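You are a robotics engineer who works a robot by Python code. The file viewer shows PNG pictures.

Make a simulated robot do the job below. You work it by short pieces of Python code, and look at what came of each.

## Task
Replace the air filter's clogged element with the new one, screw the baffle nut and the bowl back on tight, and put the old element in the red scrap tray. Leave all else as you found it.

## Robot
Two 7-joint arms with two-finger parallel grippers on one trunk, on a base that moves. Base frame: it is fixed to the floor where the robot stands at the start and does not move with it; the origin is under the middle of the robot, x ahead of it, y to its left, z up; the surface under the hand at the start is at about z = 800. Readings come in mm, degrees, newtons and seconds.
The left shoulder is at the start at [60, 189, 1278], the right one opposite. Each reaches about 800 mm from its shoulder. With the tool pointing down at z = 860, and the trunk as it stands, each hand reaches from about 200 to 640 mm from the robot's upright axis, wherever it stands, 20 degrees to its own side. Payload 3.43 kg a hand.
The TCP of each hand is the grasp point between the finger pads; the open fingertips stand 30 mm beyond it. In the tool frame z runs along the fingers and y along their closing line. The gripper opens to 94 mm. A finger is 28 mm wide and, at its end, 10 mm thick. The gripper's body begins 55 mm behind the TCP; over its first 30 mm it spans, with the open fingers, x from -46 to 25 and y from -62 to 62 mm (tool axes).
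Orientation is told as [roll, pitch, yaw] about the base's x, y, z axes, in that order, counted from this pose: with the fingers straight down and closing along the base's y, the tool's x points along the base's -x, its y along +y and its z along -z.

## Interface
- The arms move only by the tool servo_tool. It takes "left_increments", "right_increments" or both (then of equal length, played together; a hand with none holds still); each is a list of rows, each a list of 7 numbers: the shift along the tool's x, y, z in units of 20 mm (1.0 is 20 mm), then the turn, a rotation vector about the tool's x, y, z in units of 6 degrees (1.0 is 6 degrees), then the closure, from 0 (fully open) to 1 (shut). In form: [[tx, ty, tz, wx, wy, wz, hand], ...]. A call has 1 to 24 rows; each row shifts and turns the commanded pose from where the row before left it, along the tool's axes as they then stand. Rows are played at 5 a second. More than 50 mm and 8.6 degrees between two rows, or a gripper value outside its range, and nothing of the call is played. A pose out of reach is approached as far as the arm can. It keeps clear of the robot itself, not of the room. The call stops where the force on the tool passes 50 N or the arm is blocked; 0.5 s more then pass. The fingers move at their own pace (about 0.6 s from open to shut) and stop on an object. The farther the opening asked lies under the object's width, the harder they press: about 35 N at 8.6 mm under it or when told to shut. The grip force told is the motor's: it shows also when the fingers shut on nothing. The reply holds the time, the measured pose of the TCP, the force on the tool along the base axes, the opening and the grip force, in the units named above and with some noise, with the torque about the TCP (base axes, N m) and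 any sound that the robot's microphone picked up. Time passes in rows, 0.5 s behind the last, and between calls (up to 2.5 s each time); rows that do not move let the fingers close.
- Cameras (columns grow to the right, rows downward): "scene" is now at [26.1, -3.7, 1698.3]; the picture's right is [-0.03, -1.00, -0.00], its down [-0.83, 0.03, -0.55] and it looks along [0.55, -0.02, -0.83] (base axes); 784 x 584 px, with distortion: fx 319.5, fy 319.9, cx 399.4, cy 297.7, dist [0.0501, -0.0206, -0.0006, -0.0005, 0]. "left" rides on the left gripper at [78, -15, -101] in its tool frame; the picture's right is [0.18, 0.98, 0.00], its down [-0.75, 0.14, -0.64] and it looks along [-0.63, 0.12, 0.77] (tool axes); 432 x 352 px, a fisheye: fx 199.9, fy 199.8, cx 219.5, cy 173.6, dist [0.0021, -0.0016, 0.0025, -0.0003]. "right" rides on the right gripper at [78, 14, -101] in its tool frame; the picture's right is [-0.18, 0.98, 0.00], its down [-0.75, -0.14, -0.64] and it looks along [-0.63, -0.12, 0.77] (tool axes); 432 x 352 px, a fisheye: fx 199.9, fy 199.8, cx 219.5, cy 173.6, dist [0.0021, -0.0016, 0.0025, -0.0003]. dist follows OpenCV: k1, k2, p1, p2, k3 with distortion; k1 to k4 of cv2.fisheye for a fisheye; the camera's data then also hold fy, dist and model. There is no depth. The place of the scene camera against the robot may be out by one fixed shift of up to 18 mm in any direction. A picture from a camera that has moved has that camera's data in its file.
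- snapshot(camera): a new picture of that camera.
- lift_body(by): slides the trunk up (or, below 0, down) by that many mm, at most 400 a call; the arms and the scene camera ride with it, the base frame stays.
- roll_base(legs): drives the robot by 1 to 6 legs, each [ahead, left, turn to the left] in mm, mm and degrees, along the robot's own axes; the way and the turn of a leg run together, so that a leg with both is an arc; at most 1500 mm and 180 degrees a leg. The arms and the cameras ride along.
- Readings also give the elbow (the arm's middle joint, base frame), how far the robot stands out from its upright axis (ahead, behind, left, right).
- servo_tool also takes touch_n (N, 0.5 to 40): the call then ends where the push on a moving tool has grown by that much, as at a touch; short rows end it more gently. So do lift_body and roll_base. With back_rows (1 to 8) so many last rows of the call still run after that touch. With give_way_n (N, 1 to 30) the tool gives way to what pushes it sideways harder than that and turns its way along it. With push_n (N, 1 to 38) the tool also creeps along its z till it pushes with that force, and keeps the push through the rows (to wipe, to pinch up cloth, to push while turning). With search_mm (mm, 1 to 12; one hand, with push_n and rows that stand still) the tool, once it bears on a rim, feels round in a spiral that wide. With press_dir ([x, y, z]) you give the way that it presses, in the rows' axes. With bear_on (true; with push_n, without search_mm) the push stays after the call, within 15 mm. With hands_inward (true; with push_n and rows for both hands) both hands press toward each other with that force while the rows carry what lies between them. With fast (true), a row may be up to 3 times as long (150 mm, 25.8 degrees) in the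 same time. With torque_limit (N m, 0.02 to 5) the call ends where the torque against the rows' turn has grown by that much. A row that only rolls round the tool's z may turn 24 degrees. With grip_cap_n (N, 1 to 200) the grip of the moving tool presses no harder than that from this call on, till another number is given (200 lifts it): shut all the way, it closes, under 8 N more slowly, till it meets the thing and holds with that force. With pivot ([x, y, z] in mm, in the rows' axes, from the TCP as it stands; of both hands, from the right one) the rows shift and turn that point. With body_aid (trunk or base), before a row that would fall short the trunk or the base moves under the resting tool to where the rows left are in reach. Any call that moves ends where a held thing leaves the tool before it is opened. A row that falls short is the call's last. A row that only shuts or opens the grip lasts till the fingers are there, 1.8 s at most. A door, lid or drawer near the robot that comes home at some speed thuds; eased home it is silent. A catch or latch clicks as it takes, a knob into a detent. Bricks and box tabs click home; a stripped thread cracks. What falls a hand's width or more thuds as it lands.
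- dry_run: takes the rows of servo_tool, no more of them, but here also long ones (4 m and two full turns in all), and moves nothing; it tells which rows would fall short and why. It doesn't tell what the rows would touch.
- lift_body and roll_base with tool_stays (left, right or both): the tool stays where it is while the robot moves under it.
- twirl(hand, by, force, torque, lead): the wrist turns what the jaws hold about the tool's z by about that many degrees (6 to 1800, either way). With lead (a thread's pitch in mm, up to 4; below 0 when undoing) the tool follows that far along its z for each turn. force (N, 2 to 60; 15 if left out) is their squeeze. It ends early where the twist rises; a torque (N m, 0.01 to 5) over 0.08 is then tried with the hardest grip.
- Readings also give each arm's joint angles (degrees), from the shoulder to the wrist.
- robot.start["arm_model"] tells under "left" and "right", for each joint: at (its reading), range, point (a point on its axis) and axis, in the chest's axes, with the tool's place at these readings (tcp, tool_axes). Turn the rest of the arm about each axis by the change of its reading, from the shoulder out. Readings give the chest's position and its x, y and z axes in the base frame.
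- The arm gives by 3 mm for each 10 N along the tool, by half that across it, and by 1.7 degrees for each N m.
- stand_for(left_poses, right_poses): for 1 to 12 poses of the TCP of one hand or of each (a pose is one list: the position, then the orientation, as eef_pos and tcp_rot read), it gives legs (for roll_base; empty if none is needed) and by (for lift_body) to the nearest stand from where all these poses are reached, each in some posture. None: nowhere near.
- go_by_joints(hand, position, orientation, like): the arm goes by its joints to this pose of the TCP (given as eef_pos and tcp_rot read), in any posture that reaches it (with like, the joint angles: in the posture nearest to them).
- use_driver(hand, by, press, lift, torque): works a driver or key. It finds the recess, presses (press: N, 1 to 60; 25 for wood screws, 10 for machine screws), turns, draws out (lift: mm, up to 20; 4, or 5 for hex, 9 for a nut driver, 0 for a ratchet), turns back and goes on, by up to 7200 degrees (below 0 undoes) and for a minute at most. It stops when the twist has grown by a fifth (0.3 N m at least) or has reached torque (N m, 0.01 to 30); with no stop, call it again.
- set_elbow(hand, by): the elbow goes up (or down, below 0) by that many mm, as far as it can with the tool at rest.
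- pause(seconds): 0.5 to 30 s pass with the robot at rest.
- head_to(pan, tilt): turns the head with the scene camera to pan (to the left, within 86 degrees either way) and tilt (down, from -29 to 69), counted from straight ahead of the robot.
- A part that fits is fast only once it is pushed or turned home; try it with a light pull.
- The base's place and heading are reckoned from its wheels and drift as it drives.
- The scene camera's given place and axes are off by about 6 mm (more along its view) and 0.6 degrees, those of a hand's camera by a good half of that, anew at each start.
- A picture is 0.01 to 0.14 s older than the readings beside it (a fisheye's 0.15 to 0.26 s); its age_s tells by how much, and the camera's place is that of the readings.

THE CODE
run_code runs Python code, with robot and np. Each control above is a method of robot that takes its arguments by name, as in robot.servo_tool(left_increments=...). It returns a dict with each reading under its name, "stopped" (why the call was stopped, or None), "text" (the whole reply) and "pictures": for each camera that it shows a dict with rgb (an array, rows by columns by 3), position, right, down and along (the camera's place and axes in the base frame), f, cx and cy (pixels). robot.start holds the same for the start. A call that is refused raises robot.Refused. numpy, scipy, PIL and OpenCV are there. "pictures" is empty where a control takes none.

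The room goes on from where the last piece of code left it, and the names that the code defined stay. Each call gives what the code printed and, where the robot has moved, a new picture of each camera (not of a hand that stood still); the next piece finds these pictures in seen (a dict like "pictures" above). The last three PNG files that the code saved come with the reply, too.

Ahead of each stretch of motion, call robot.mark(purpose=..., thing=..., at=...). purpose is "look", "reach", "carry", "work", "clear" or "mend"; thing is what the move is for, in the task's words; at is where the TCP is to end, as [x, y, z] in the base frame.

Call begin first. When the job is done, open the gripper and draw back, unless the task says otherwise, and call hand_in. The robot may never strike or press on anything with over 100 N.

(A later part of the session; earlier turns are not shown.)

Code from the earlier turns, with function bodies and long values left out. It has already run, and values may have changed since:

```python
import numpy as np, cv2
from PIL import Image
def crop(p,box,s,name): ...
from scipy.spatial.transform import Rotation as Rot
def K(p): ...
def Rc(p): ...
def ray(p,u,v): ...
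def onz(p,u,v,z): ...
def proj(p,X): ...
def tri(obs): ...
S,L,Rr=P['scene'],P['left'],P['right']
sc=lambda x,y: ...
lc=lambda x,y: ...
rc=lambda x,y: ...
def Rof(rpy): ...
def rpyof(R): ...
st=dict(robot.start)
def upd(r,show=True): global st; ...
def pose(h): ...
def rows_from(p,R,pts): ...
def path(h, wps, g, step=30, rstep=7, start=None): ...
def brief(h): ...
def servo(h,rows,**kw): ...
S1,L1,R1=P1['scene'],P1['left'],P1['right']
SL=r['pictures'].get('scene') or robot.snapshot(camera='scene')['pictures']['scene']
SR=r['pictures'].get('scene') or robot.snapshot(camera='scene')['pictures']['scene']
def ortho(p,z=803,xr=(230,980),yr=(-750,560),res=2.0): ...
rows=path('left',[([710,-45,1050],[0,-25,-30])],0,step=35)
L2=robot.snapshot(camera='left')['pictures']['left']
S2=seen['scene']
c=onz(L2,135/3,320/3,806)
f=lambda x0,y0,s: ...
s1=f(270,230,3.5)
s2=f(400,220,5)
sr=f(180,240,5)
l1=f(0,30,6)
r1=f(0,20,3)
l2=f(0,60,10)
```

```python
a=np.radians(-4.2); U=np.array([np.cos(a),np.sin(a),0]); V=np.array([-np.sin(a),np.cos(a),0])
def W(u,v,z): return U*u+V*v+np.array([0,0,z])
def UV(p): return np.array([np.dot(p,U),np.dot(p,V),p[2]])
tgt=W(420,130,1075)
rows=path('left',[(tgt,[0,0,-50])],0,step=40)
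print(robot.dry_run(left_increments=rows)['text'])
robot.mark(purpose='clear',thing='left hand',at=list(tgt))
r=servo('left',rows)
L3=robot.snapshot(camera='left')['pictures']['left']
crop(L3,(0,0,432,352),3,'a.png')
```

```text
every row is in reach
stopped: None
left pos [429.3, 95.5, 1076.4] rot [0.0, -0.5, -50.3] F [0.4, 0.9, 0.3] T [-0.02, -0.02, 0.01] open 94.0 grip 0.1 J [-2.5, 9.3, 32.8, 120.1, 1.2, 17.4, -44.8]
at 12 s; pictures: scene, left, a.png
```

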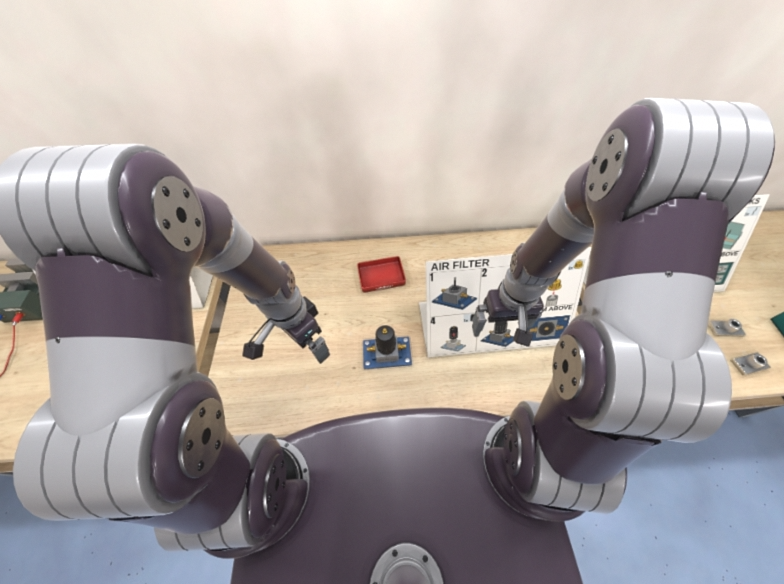

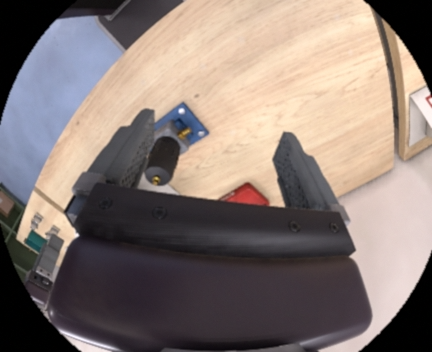

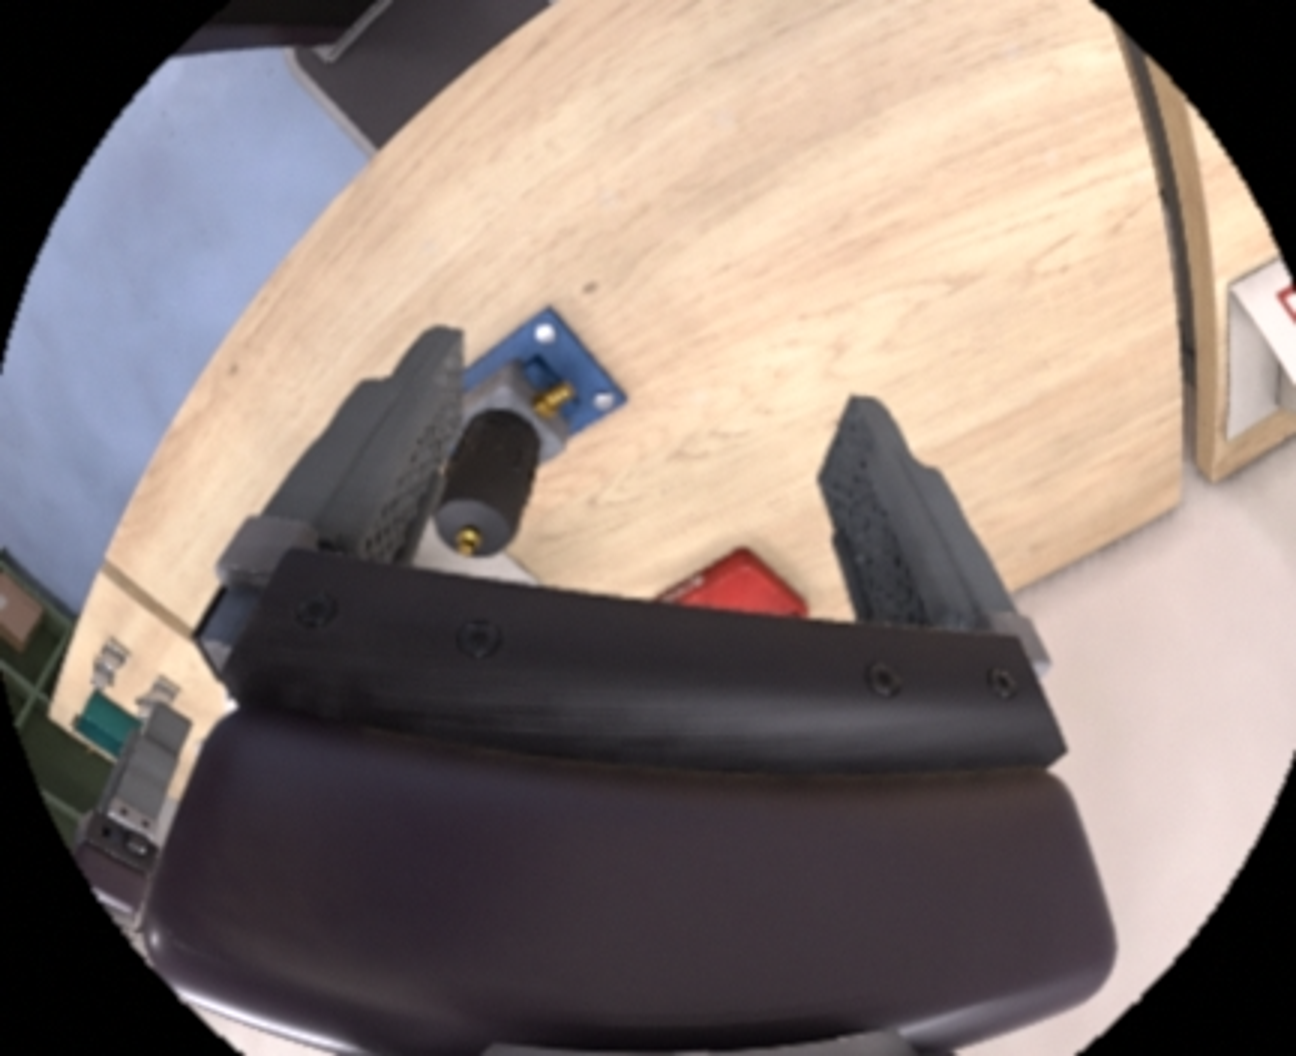

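```python
def toRobot(p):
    x,y,h=st['robot x, y, heading']; h=np.radians(h); d=p[:2]-[x,y]
    return np.array([d[0]*np.cos(h)+d[1]*np.sin(h),-d[0]*np.sin(h)+d[1]*np.cos(h),p[2]])
for q in [(330,58),(390,2),(290,50),(295,75),(370,157),(553,2)]: print(q,toRobot(onz(L3,q[0]/3,q[1]/3,200)))
x,y,h=st['robot x, y, heading']; print('base uv',UV(np.array([x,y,0])))
leg=[-218,-235,80]
def arc(leg,n=9):
    p=UV(np.array([x,y,0]))[:2]; th=np.radians(h+4.2); out=[]
    N=n*20
    for i in range(N+1):
        if i%20==0: out.append((p.copy(),th))
        t=th+np.radians(leg[2])/N/2
        p=p+np.array([[np.cos(t),-np.sin(t)],[np.sin(t),np.cos(t)]])@np.array(leg[:2])/N; th+=np.radians(leg[2])/N
    return out
for p,th in arc(leg,8):
    Rm=np.array([[np.cos(th),-np.sin(th)],[np.sin(th),np.cos(th)]])
    print(round(np.degrees(th)),p,'body front',round(p[0]+130*np.cos(th)+100*np.sin(th)+100),'caster',round(p[0]+170*np.cos(th)+150*np.sin(th)+60),'Rhand',p+Rm@[330,-247],'Rsh',p+Rm@[58,-188])
print('shelf front u', UV(np.array([371.3,345,200])),UV(np.array([307.6,-610,200])))
```

```text
(330, 58) [-147.4 -124.8  200. ]
(390, 2) [-138.7    9.6  200. ]
(290, 50) [-220.5 -165.2  200. ]
(295, 75) [-179.  -189.3  200. ]
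(370, 157) [  36.8 -192.1  200. ]
(553, 2) [ 46.9 191.8 200. ]
base uv [ 86.6 -50.1   0. ]
0 [ 86.6 -50.1] body front 317 caster 317 Rhand [ 417.  -296.5] Rsh [ 144.9 -238. ]
10 [ 62.1 -81.7] body front 308 caster 316 Rhand [ 430.3 -267. ] Rsh [ 152.2 -256.6]
20 [  43.5 -117.1] body front 300 caster 315 Rhand [ 438.3 -235.7] Rsh [ 162.5 -273.8]
30 [  31.3 -155.3] body front 294 caster 314 Rhand [ 440.6 -203.5] Rsh [ 175.7 -288.8]
40 [  25.9 -194.9] body front 290 caster 313 Rhand [ 437.4 -171.3] Rsh [ 191.3 -301.4]
50 [  27.4 -234.9] body front 288 caster 312 Rhand [ 428.6 -140.2] Rsh [ 208.9 -311. ]
60 [  35.9 -274. ] body front 287 caster 311 Rhand [ 414.6 -111.1] Rsh [ 227.8 -317.4]
70 [  51.1 -311. ] body front 289 caster 310 Rhand [395.7 -84.8] Rsh [ 247.6 -320.5]
80 [  72.4 -344.9] body front 293 caster 309 Rhand [372.5 -62.3] Rsh [ 267.6 -320.1]
shelf front u [345.  371.3 200. ] [ 351.4 -585.8  200. ]
at 12 s; pictures: none, as the robot has not moved
```

```python
robot.mark(purpose='reach',thing='bowl',at=list(W(372,-62,1074)))
r=upd(robot.roll_base(legs=[leg]))
upd(robot.head_to(pan=-58,tilt=58),False)
S4=robot.snapshot(camera='scene')['pictures']['scene']; R4=robot.snapshot(camera='right')['pictures']['right']
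crop(R4,(0,0,432,352),3,'a.png')
```

```text
clock: 16.0
left_eef_pos: [-49.5, 14.3, 1076.6]
left_tcp_rot: [-0.1, -0.4, 31.3]
left_contact_force: [-0.2, -0.3, 0.4]
left_ft_torque: [0.04, -0.01, 0.02]
left_opening: 94.0
left_finger_force: 0.1
left_joint angles: [-2.6, 9.4, 32.7, 120.1, 0.9, 17.6, -44.4]
left_elbow: [-81.4, -97.4, 1531.3]
right_eef_pos: [363.2, -81.4, 1075.4]
right_tcp_rot: [0.0, 0.1, 77.5]
right_contact_force: [0.0, -1.1, 0.6]
right_ft_torque: [0.01, 0.01, 0.0]
right_opening: 94.0
right_finger_force: 0.2
right_joint angles: [12.2, 15.3, 24.4, 124.6, 0.0, 15.7, -12.3]
right_elbow: [316.2, -179.7, 1530.2]
trunk travel left (down, up): [-850.0, 140.0]
robot x, y, heading: [47.4, -352.7, 77.5]
stands out: [390.0, 262.0, 267.0, 310.0]
chest position: [48.6, -349.2, 1277.5]
chest axes: [[0.2188, 0.9758, -0.0004], [-0.9758, 0.2188, 0.0007], [0.0008, 0.0002, 1.0]]
head pan, tilt: [-4.9, 58.0]
cut short: leg 1
at 18 s; pictures: scene, right, left, a.png
```

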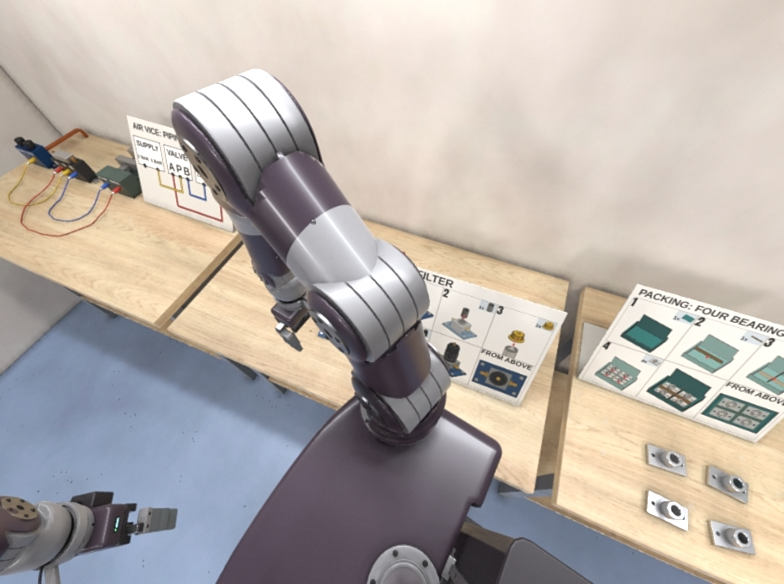

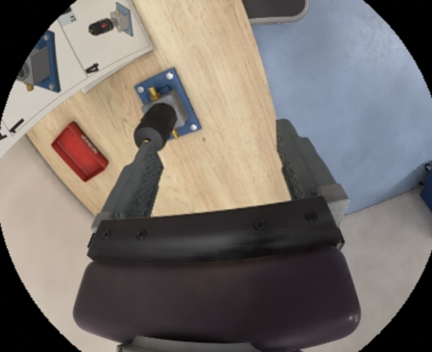

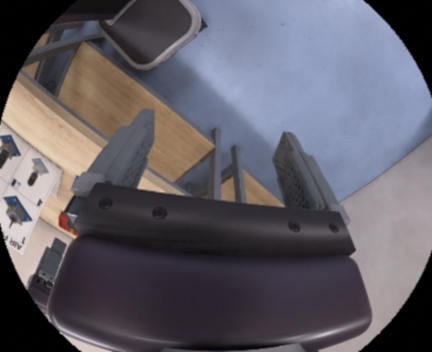

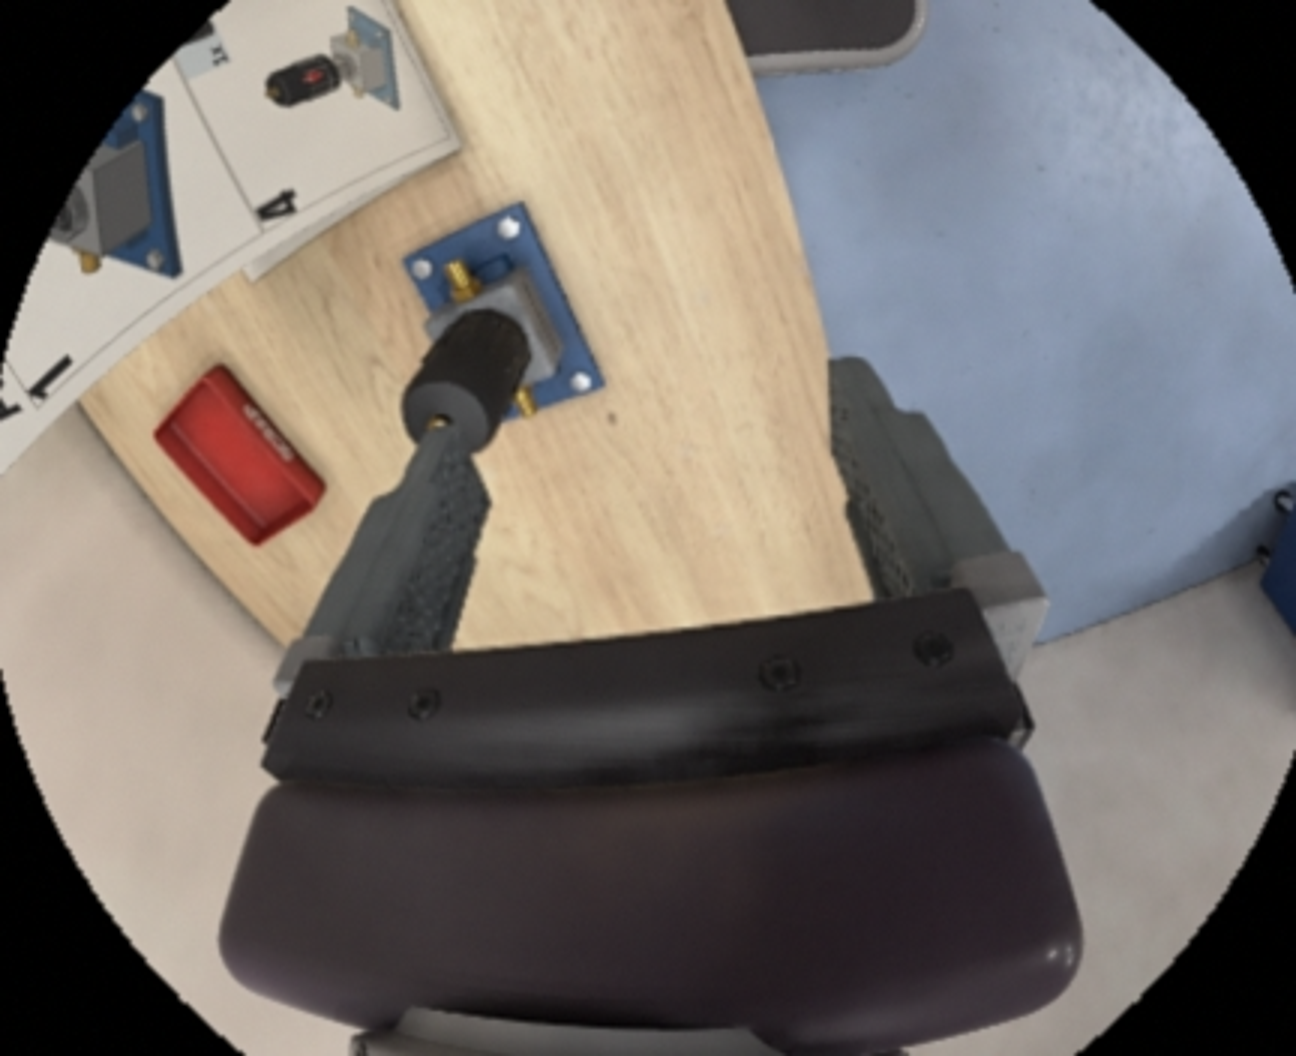

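```python
print({k:v for k,v in r.items() if k not in('pictures','text') and not k.startswith(('left','right'))})
L4=seen['left']
crop(L4,(20,0,260,150),5,'a.png')
crop(S4,(400,240,620,584),3.5,'b.png')
r4=f(0,0,3)
B4={'NR':onz(R4,*r4(509,228),814),'FR':onz(R4,*r4(422,268),814),'NL':onz(R4,*r4(582,382),814),'knot':onz(R4,*r4(611,418),803)}
print(B4,(B4['FR']+B4['NL'])/2)
for q in [(220,365),(155,435),(257,545),(326,490)]: print('tray',onz(R4,*r4(*q),825))
print('board BL',onz(R4,*r4(460,150),805))
```

```text
{'stopped': None, 'clock': 16.0, 'trunk travel left (down, up)': [-850.0, 140.0], 'robot x, y, heading': [47.4, -352.7, 77.5], 'stands out': [390.0, 262.0, 267.0, 310.0], 'chest position': [48.6, -349.2, 1277.5], 'chest axes': [[0.2188, 0.9758, -0.0004], [-0.9758, 0.2188, 0.0007], [0.0008, 0.0002, 1.0]], 'head pan, tilt': [-4.9, 58.0], 'cut short': 'leg 1'}
{'NR': array([ 442.1, -124.5,  814. ]), 'FR': array([ 505.3, -129.4,  814. ]), 'NL': array([449.4, -10.2, 814. ]), 'knot': array([447.3,  28.4, 803. ])} [477.4 -69.8 814. ]
tray [ 690.  -158.7  825. ]
tray [ 814.  -152.6  825. ]
tray [803.6  -9.3 825. ]
tray [681.5 -23.9 825. ]
board BL [ 448.  -183.3  805. ]
at 18 s; pictures: a.png, b.png
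```

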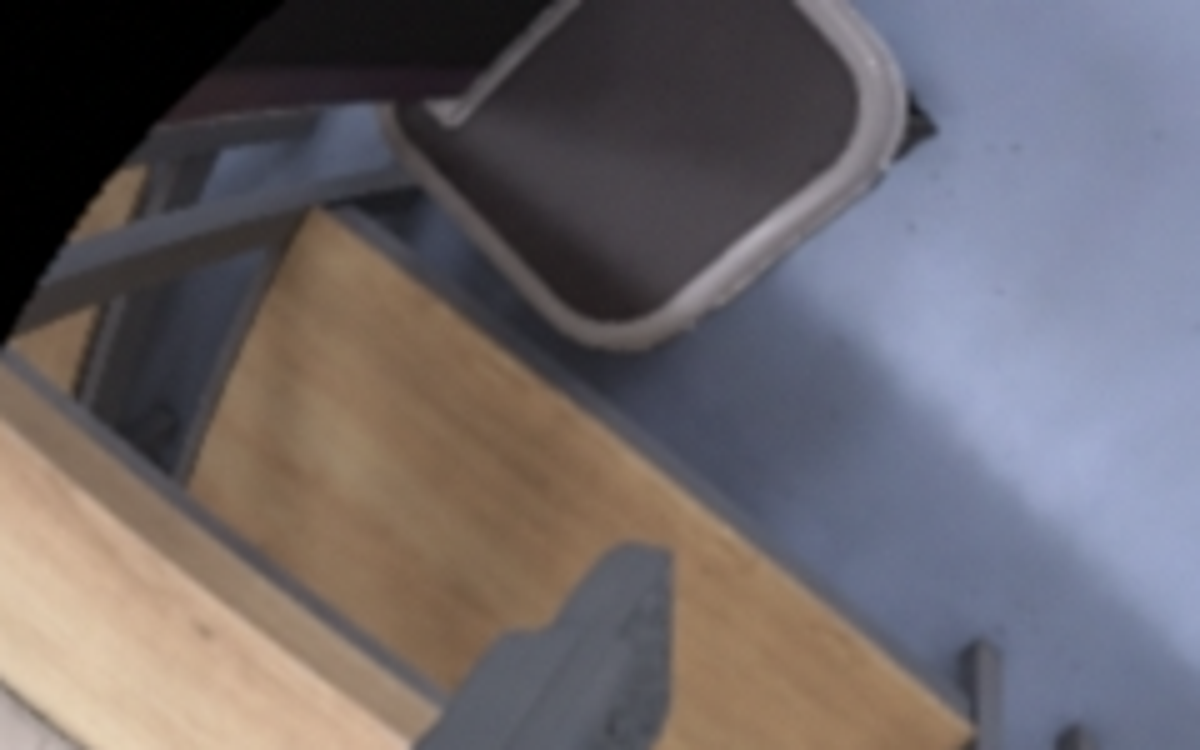

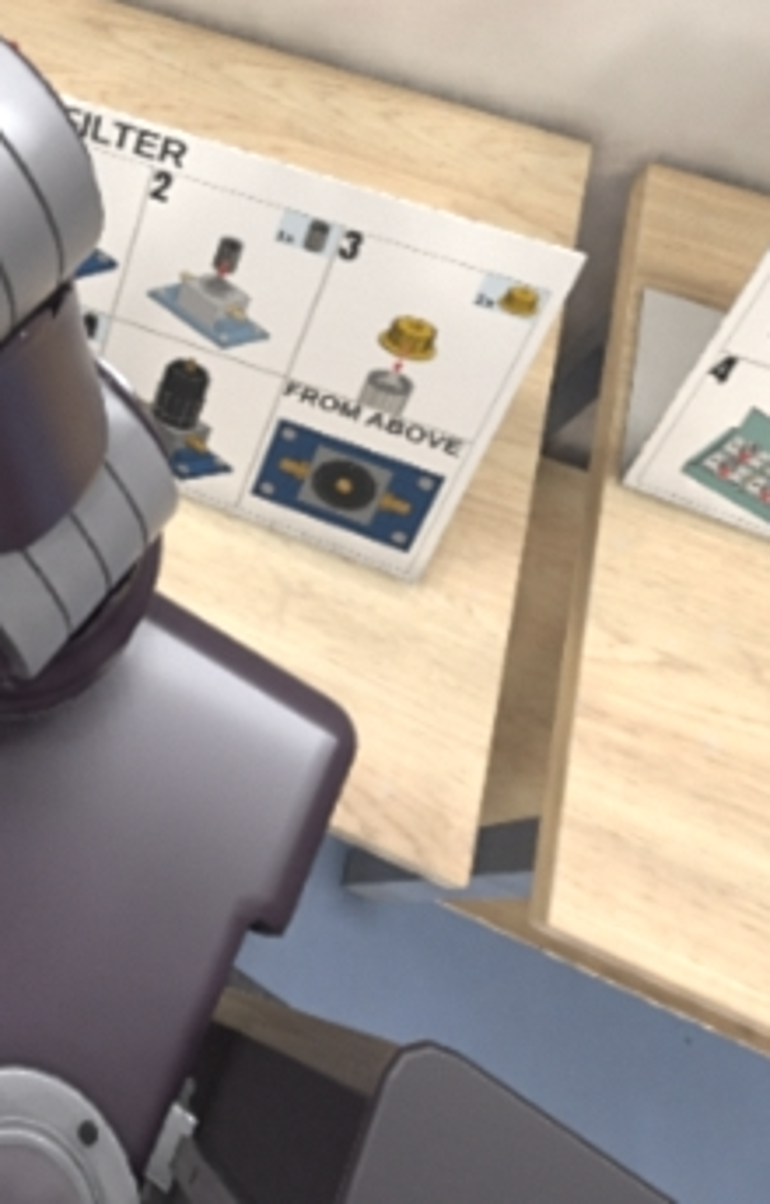

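```python
def snap(c='right'): return robot.snapshot(camera=c)['pictures'][c]
robot.mark(purpose='reach',thing='bowl',at=[477,-70,915])
rows=path('right',[([477,-70,1005],[0,0,49])],0,step=30)
r=servo('right',rows)
R5=snap()
crop(R5,(130,20,320,200),6,'a.png')
```

```text
stopped: None
right pos [475.8, -70.4, 1004.7] rot [-0.1, 0.2, 49.1] F [0.1, -1.1, -0.3] T [0.01, 0.05, -0.02] open 94.0 grip 0.0 J [28.7, 34.1, 24.6, 105.8, -0.5, 15.6, 0.0]
at 20 s; pictures: scene, right, a.png
```

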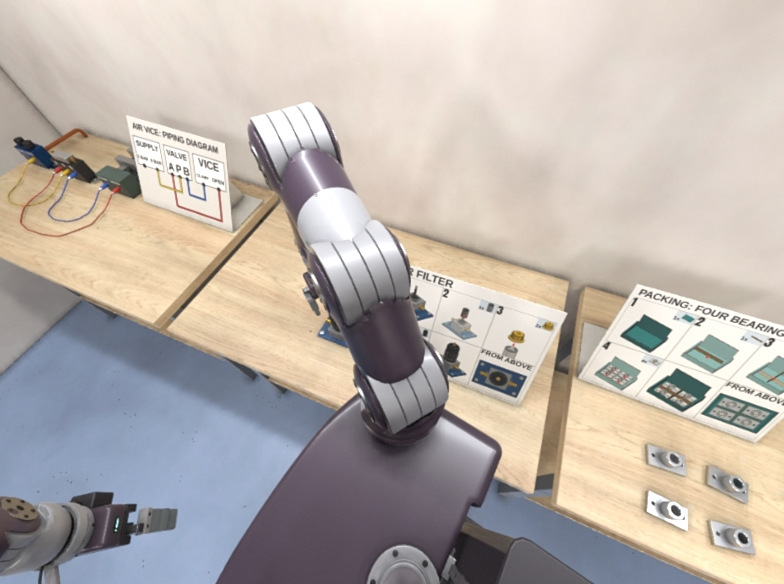

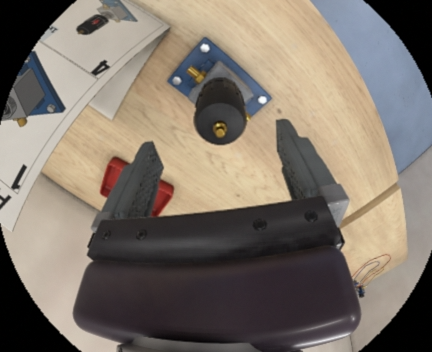

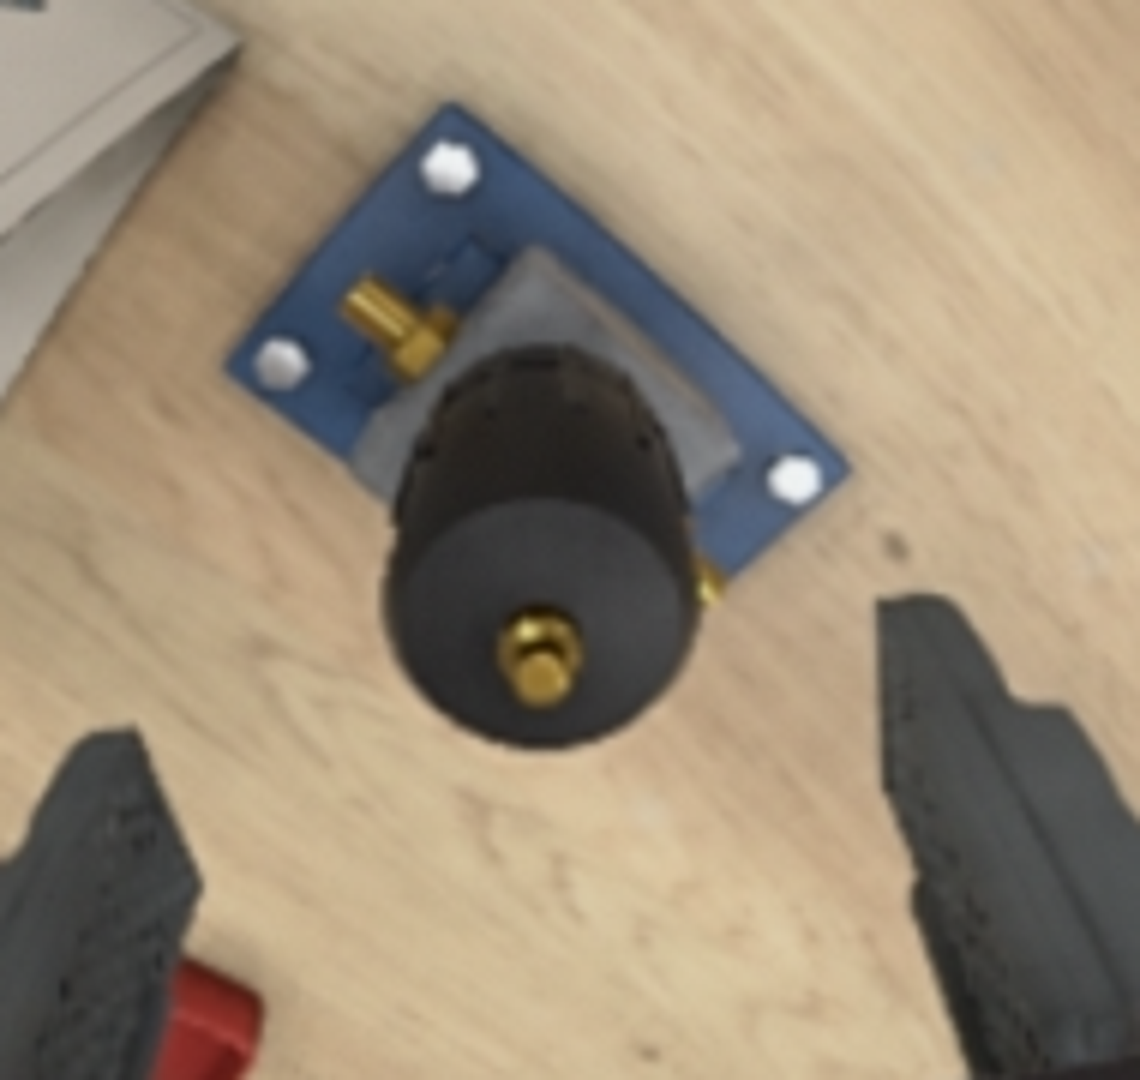

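```python
r5=f(130,20,6)
def blob(p,u,v,rad=5,fn=lambda a:a.min(2),q=0.5):
    a=fn(p['rgb'].astype(float)); u0,v0=int(round(u)),int(round(v))
    w=a[v0-rad:v0+rad+1,u0-rad:u0+rad+1]; t=w.min()+q*(w.max()-w.min()); m=np.clip(w-t,0,None)>0
    yy,xx=np.mgrid[-rad:rad+1,-rad:rad+1]; return u0+xx[m].mean(),v0+yy[m].mean()
bo={}
for n,a4,a5 in [('NR',(509,228),(450,168)),('FR',(422,268),(282,364)),('NL',(582,382),(793,479))]:
    bo[n]=tri([(R4,*blob(R4,*r4(*a4),q=.4)),(R5,*blob(R5,*r5(*a5),rad=6,q=.4))]); print(n,bo[n])
print('centre',(bo['FR'][0]+bo['NL'][0])/2)
print('knot',tri([(R4,*r4(611,418)),(R5,*r5(896,546))]))
print('board BL',tri([(R4,*r4(460,150)),(R5,*r5(240,43))]))
for z in (945,950,955,960): print(z,onz(R5,*r5(541,682),z))
for z in (925,930,935,940): 
    pts=np.array([onz(R5,*r5(*q),z) for q in [(384,610),(701,600),(545,750),(545,497)]]); print(z,pts[:,:2].mean(0),np.linalg.norm(pts[0]-pts[1]),np.linalg.norm(pts[2]-pts[3]))
def overlay(p,curves,box,s,name):
    im=Image.fromarray(p['rgb']).crop(box); im=np.array(im.resize((int(im.width*s),int(im.height*s)),Image.BICUBIC))
    for X,c in curves:
        uv=(proj(p,X)+.5-box[:2])*s
        for q in uv: cv2.circle(im,(int(round(q[0])),int(round(q[1]))),1,c,-1)
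    if name: Image.fromarray(im).save(name)
    return im
def circ(c,r,z,n=72): t=np.linspace(0,2*np.pi,n,endpoint=False); return np.c_[c[0]+r*np.cos(t),c[1]+r*np.sin(t),np.full(n,z)]
c=(bo['FR'][0]+bo['NL'][0])/2
i1=overlay(R4,[(circ(c,24,932),(0,255,0)),(circ(c,3,952,12),(255,0,0)),(circ(c,25,858),(0,255,255))],(110,60,210,170),7,None)
i2=overlay(R5,[(circ(c,24,932),(0,255,0)),(circ(c,3,952,12),(255,0,0)),(circ(c,25,858),(0,255,255))],(170,50,270,160),7,None)
Image.fromarray(np.hstack([i1,i2])).save('a.png')
```

```text
NR (array([ 442. , -125.3,  814.3]), [array([-0.3, -0.2]), array([0.5, 0.1])])
FR (array([ 503. , -129.9,  825.2]), [array([0.1, 0. ]), array([-0.1,  0. ])])
NL (array([450.7,  -6.2, 809.7]), [array([-0.4, -0.7]), array([0.9, 0.7])])
centre [476.9 -68.1 817.5]
knot (array([446.7,  27.2, 804.9]), [array([-0. , -0.1]), array([0.1, 0.1])])
board BL (array([ 444.5, -182.9,  817.1]), [array([-0.3, -0.1]), array([0.5, 0. ])])
945 [482.7 -67.  945. ]
950 [480.6 -68.6 950. ]
955 [478.5 -70.3 955. ]
960 [476.3 -71.9 960. ]
925 [481.2 -67.7] 52.232286547864476 47.07377140472606
930 [479.4 -69.2] 50.789405704000814 45.77339097918111
935 [477.5 -70.6] 49.346524860137194 44.47301055363621
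940 [475.7 -72.1] 47.90364401627348 43.172630128091306
at 20 s; pictures: a.png
```

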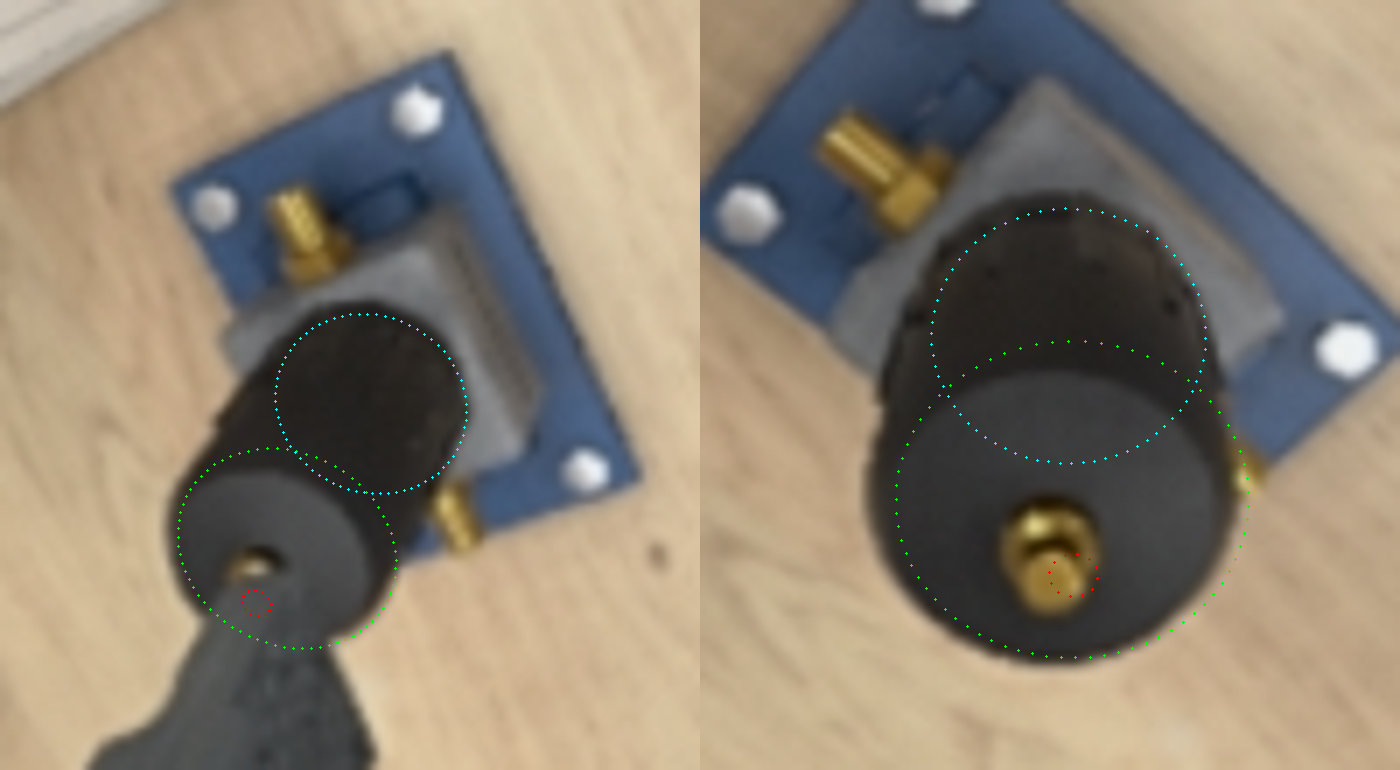

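```python
pose5=pose('right')
rows=path('right',[([478,-70,965],[0,0,-35])],0,rstep=8)
r=servo('right',rows)
R6=snap(); pose6=pose('right')
crop(R6,(130,40,320,220),6,'a.png')
```

```text
stopped: None
right pos [478.3, -70.5, 965.5] rot [0.0, -0.1, -35.1] F [0.1, 1.2, 0.5] T [0.0, 0.0, -0.06] open 94.0 grip 0.2 J [29.0, 40.1, 27.0, 101.6, -0.5, 11.2, 84.0]
at 22 s; pictures: scene, right, a.png
```

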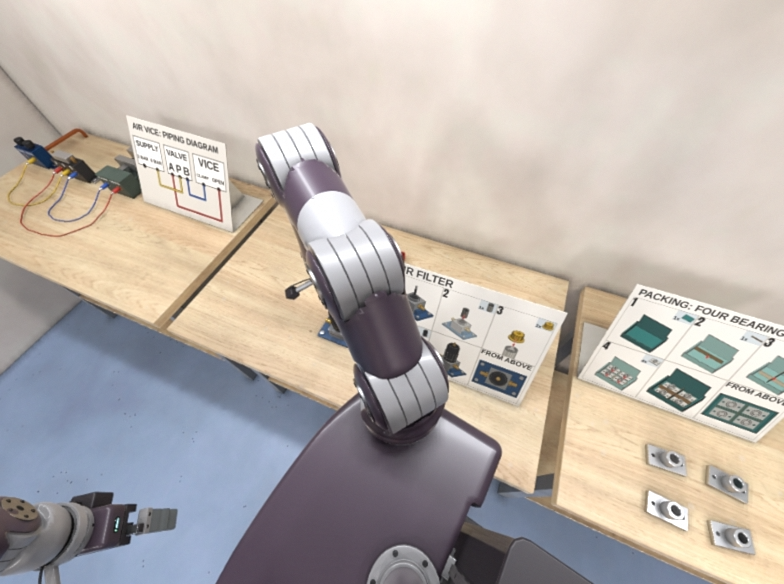

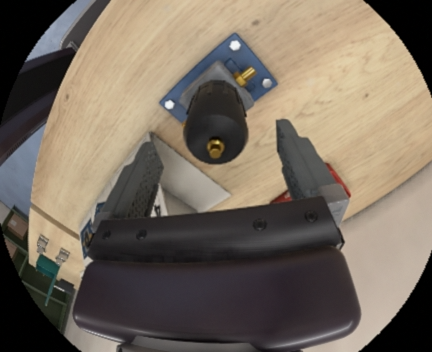

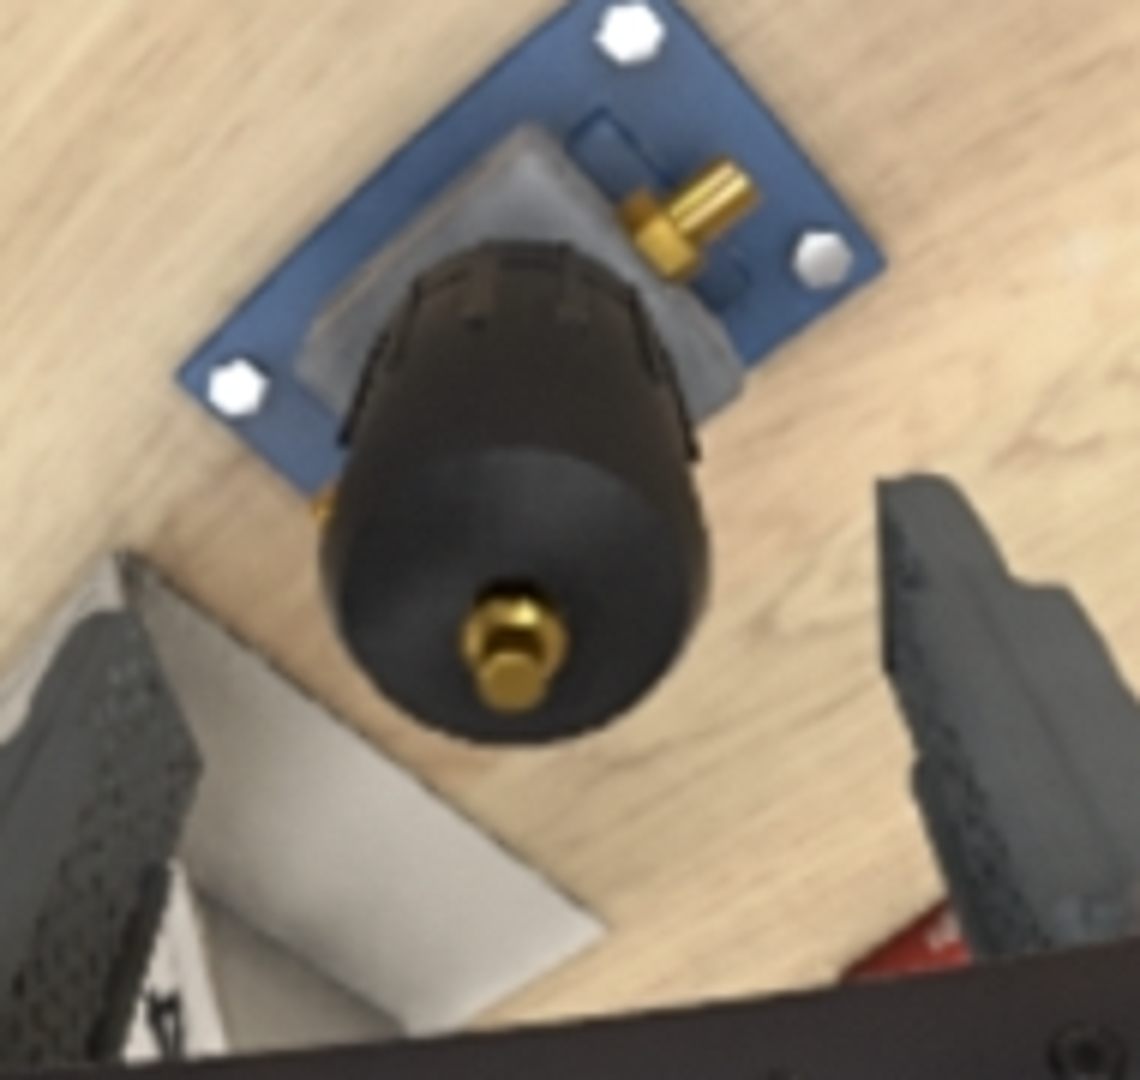

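```python
from scipy.optimize import least_squares
r6=f(130,40,6)
# nominal mount in tool frame
p6,Rt6=pose6
mp=Rt6.T@(R6['position']-p6); mR=Rt6.T@Rc(R6); print(mp,mR.round(3))
def toolpose(p):
    Rt=Rc(p)@np.linalg.inv(mR); return p['position']-Rt@mp,Rt
def fixcam(p,e,de=None):
    t,Rt=toolpose(p)
    if de is not None: t=t+de[:3]; Rt=Rot.from_rotvec(np.radians(de[3:])).as_matrix()@Rt
    q=dict(p); q['position']=t+Rt@(mp+e[:3]); M=Rt@Rot.from_rotvec(np.radians(e[3:6])).as_matrix()@mR
    q['right'],q['down'],q['along']=M.T; return q
def toolcam(e):
    q=dict(R6); q['position']=mp+e[:3]; M=Rot.from_rotvec(np.radians(e[3:6])).as_matrix()@mR; q['right'],q['down'],q['along']=M.T; return q
dark=lambda a:-a.sum(2)
obs=[(0,'NR',r4(509,228)),(0,'FR',r4(422,268)),(0,'NL',r4(582,382)),(0,'k1',blob(R4,*r4(611,418),3,dark)),
     (1,'NR',r5(450,168)),(1,'FR',r5(282,364)),(1,'NL',r5(793,479)),(1,'k1',blob(R5,*r5(896,546),4,dark)),(1,'dr',r5(542,680)),(1,'k2',blob(R5,*r5(651,1050),3,dark)),
     (2,'NR',r6(237,388)),(2,'NL',r6(630,33)),(2,'FL',r6(822,258)),(2,'dr',r6(512,682)),(2,'k1',blob(R6,255,22,5,dark)),(2,'k2',blob(R6,366,95,4,dark)),
     (0,'c1',r4(523,201)),(1,'c1',r5(451,100)),(2,'c1',r6(174,378)),(0,'c2',r4(606,385)),(1,'c2',r5(853,468))]
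fing=[((14,47,30),r6(877,480)),((-14,47,30),r6(884,667)),((14,-47,30),r6(135,607)),((-14,-47,30),r6(203,765))]
views=[R4,R5,R6]
def BA(views,obs,init,extra=None):
    names=list(init)
    def unpack(x): return x[:6],x[6:6+6*len(views)].reshape(-1,6),dict(zip(names,x[6+6*len(views):-3].reshape(-1,3))),x[-3:]
    def res(x):
        e,de,pts,fg=unpack(x); cams=[fixcam(v,e,d) for v,d in zip(views,de)]; out=[]
        for i,n,uv in obs: out+=list((proj(cams[i],pts[n])[0]-uv)/0.4)
        tc=toolcam(e)
        for X,uv in fing: out+=list((proj(tc,[np.sign(X[0])*(14+fg[0]),np.sign(X[1])*(47+fg[1]),30+fg[2]])[0]-uv)/0.6)
        out+=list(e[:3]/3)+list(e[3:]/0.35)+list((de/[.3,.3,.3,.08,.08,.08]).ravel())+list(fg/[1,.7,.7])
        if extra: out+=list(extra(pts))
        return np.array(out)
    x0=np.r_[np.zeros(6+6*len(views)),np.array([init[n] for n in names],float).ravel(),0,0,0]
    s=least_squares(res,x0); C=np.linalg.inv(s.jac.T@s.jac)
    return unpack(s.x),unpack(np.sqrt(np.diag(C))),s
init=dict(NR=[442,-125,814],FR=[505,-129,814],NL=[449,-10,814],FL=[512,-14,814],k1=[447,27,803],k2=[650,110,803],dr=[478,-70,954],c1=[430,-135,810],c2=[440,0,810])
def ex(p): return list((p['NR']+p['FL']-p['NL']-p['FR'])/.2)+[(p['NR'][2]-p['NL'][2])/.2,(p['NR'][2]-p['FR'][2])/.2,(p['k1'][2]-p['k2'][2])/.3,(p['c1'][2]-p['c2'][2])/.3]+list(((p['NR']+p['FL'])[:2]/2-p['dr'][:2])/.3)
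(e,de,pts,fg),sd,s=BA(views,obs,init,ex)
np.set_printoptions(precision=2,suppress=True)
print('mount',e,sd[0],'fg',fg,'cost',s.cost); 
for n in pts: print(n,pts[n],sd[2][n])
print(s.fun[:2*len(obs)+8].round(1))
```

```text
[  77.5   14.1 -100.7] [[-0.2 -0.8 -0.6]
 [ 1.  -0.1 -0.1]
 [-0.  -0.6  0.8]]
mount [ 0.76  3.45  0.32 -0.03  0.   -0.24] [1.03 0.52 1.24 0.11 0.2  0.21] fg [-0.39  0.4  -0.02] cost 4.5056768818955995
NR [ 439.87 -124.02  808.96] [0.51 0.6  2.05]
FR [ 503.95 -127.97  808.96] [0.67 0.63 2.06]
NL [447.26  -7.71 808.95] [0.57 0.64 2.06]
FL [511.33 -11.64 808.94] [0.74 0.69 2.07]
k1 [444.09  32.66 797.21] [0.73 1.16 3.25]
k2 [635.91 111.51 797.19] [2.46 2.24 3.26]
dr [475.64 -67.78 952.72] [0.42 0.34 1.09]
c1 [ 426.57 -134.72  802.33] [0.57 0.69 2.3 ]
c2 [435.07   4.33 802.32] [0.81 1.02 2.31]
[-0.2 -0.6  0.3  0.2 -0.4  0.2  0.7  0.2  0.2  0.2  0.1 -0.1  0.4 -0.3
 -0.5 -0.  -0.2  0.2  0.5  0.1  0.3  0.   0.1 -0.1  0.2  0.2 -0.4 -0.2
  0.1  0.1 -0.2  0.3 -0.9  0.1 -0.  -0.2 -0.1 -0.7  0.   0.5 -0.2 -0.4
  0.2  0.2 -0.1 -0.5  0.2 -0.2  0.5  0.8]
at 22 s; pictures: none, as the robot has not moved
```

```python
E=e.copy(); AX=pts['dr'][:2].copy()
C4,C5,C6=[fixcam(v,E,d) for v,d in zip(views,de)]
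def gam(p,g=0.55):
    q=dict(p); q['rgb']=(255*(p['rgb']/255.)**g).astype(np.uint8); return q
cur=[(circ(AX,24,930),(0,255,0)),(circ(AX,3.5,953,12),(255,0,0)),(circ(AX,26,850),(0,255,255)),(circ(AX,25.5,890),(255,255,0))]
i0=overlay(gam(C4),cur,(120,70,200,170),6,None)
i1=overlay(gam(C5),cur,(180,60,260,160),6,None)
i2=overlay(gam(C6),cur,(175,70,255,170),6,None)
Image.fromarray(np.hstack([i0,i1,i2])).save('a.png')
crop(gam(R1),(310,60,400,150),10,'b.png')
```

```text
at 22 s; pictures: a.png, b.png
```

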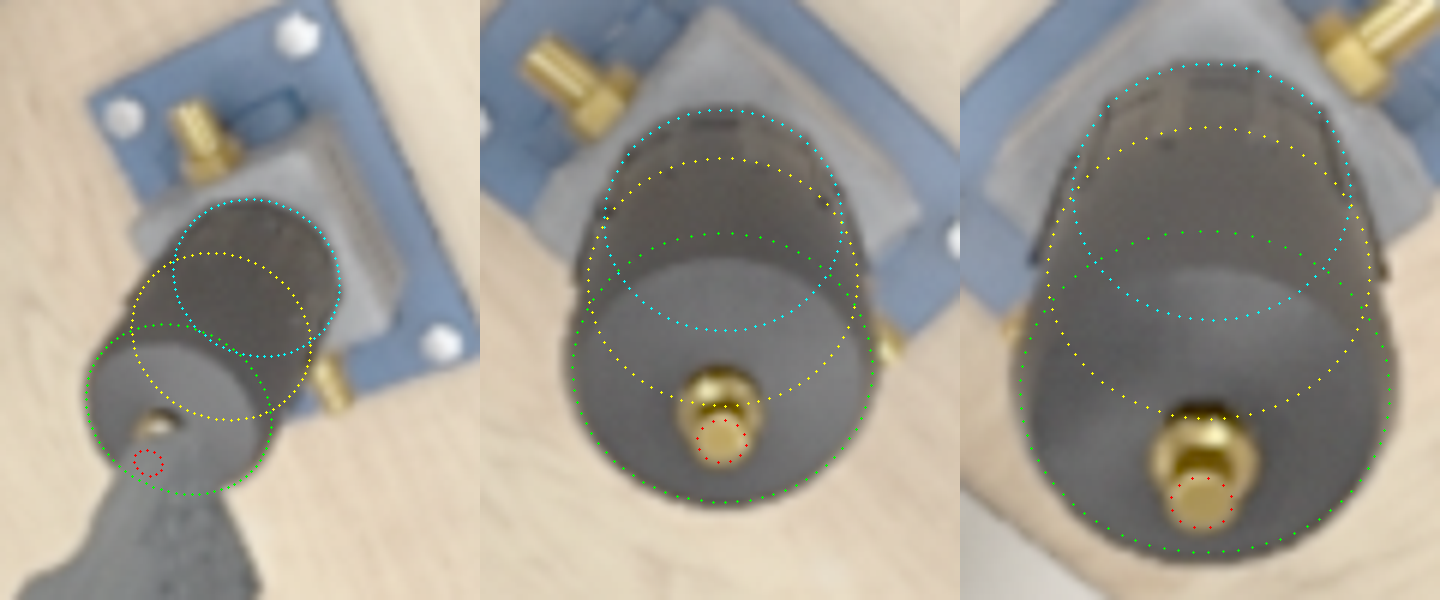

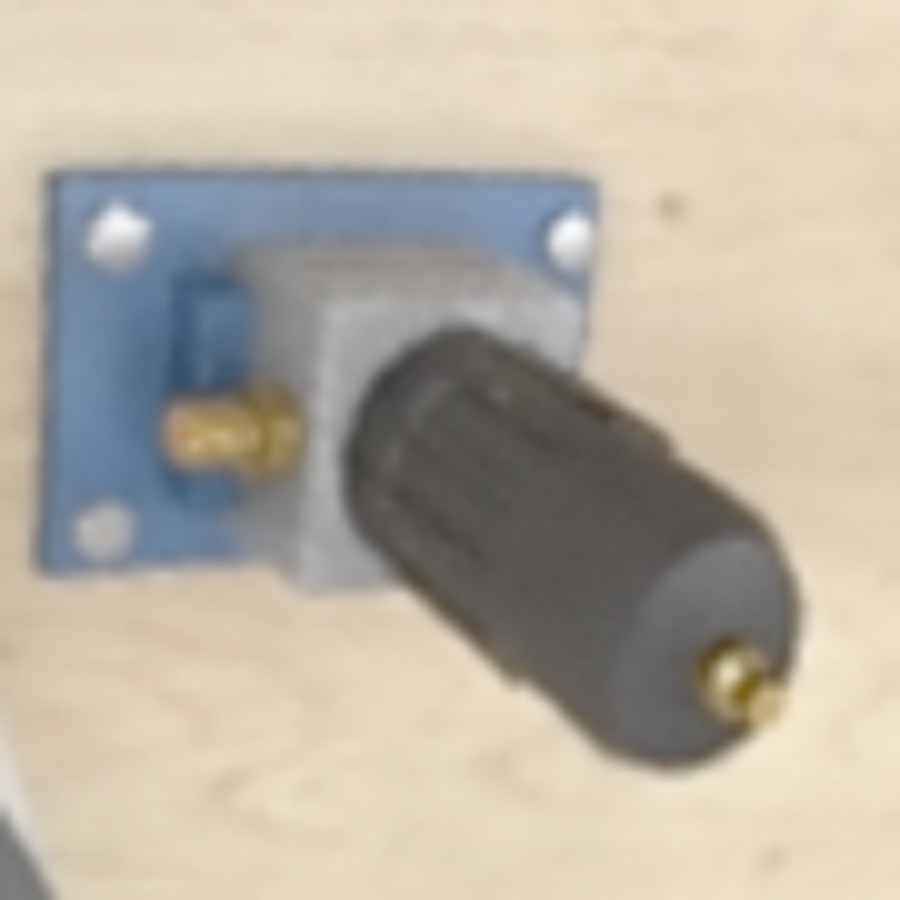

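```python
def clos(w): return 1-w/94
rows=path('right',[([AX[0],AX[1],935],[0,0,-35],clos(68),18),([AX[0],AX[1],923],None,clos(62),12)],0)
rows+= [[0,0,0,0,0,0,clos(62)]]
r=servo('right',rows)
p,_=pose('right'); print('err',p[:2]-AX)
```

```text
stopped: None
right pos [475.4, -68.4, 922.1] rot [-0.1, 0.3, -35.2] F [0.3, -0.6, -0.6] T [-0.02, 0.0, -0.01] open 61.9 grip 0.0 J [28.6, 47.1, 28.5, 96.7, 1.9, 7.8, 82.1]
err [-0.24 -0.62]
at 24 s; pictures: scene, right
```

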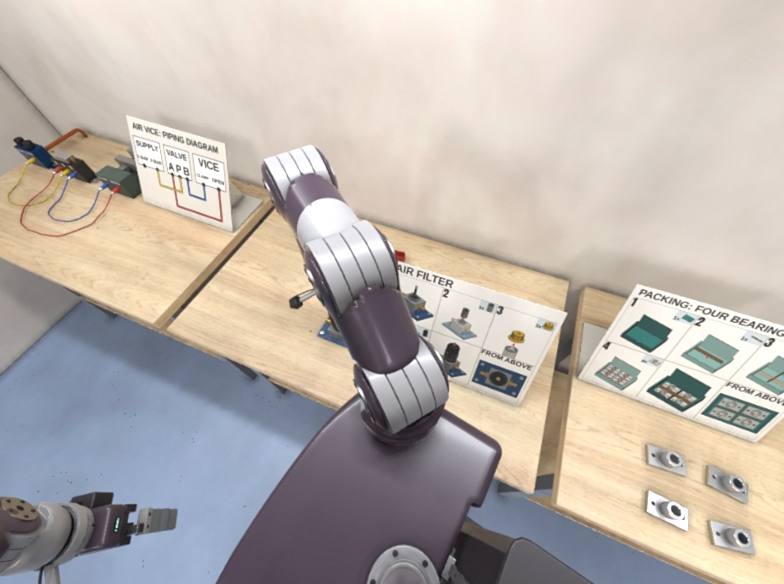

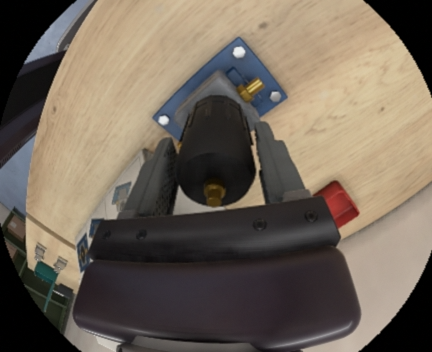

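```python
R7=seen['right']
robot.mark(purpose='work',thing='bowl',at=[AX[0],AX[1],923])
r=servo('right',[[0,0,0,0,0,0,1]]*3)
R8=snap()
for i in range(3):
    r=servo('right',[[0,0,0,0,0,-2/6,1]])
    print(r['text'].split('\n')[-1])
```

```text
stopped: None
right pos [475.6, -67.9, 923.8] rot [0.3, 0.0, -35.1] F [2.7, 1.8, -0.3] T [0.02, -0.01, 0.02] open 53.7 grip 34.8 J [28.4, 46.8, 28.6, 97.2, 0.4, 7.1, 83.8]
stopped: None
right pos [475.6, -67.9, 923.8] rot [0.3, 0.0, -34.0] F [1.0, 0.0, 0.1] T [0.0, -0.05, -0.38] open 53.7 grip 34.6 J [28.3, 46.9, 28.5, 97.0, 0.4, 7.3, 82.6]
head pan, tilt: [-58.1, 58.0]
stopped: None
right pos [475.6, -68.0, 923.9] rot [0.3, -0.1, -31.8] F [-0.5, 0.6, 3.1] T [-0.05, 0.0, -0.38] open 53.7 grip 35.0 J [28.4, 46.9, 28.5, 96.9, 0.8, 7.3, 79.8]
head pan, tilt: [-58.1, 58.0]
stopped: None
right pos [475.6, -68.0, 923.9] rot [0.3, 0.0, -29.9] F [0.0, 0.9, -0.6] T [0.03, -0.04, -0.4] open 53.7 grip 34.7 J [28.4, 46.8, 28.6, 97.0, 0.7, 7.3, 78.1]
head pan, tilt: [-58.1, 58.0]
at 26 s; pictures: scene, right
```

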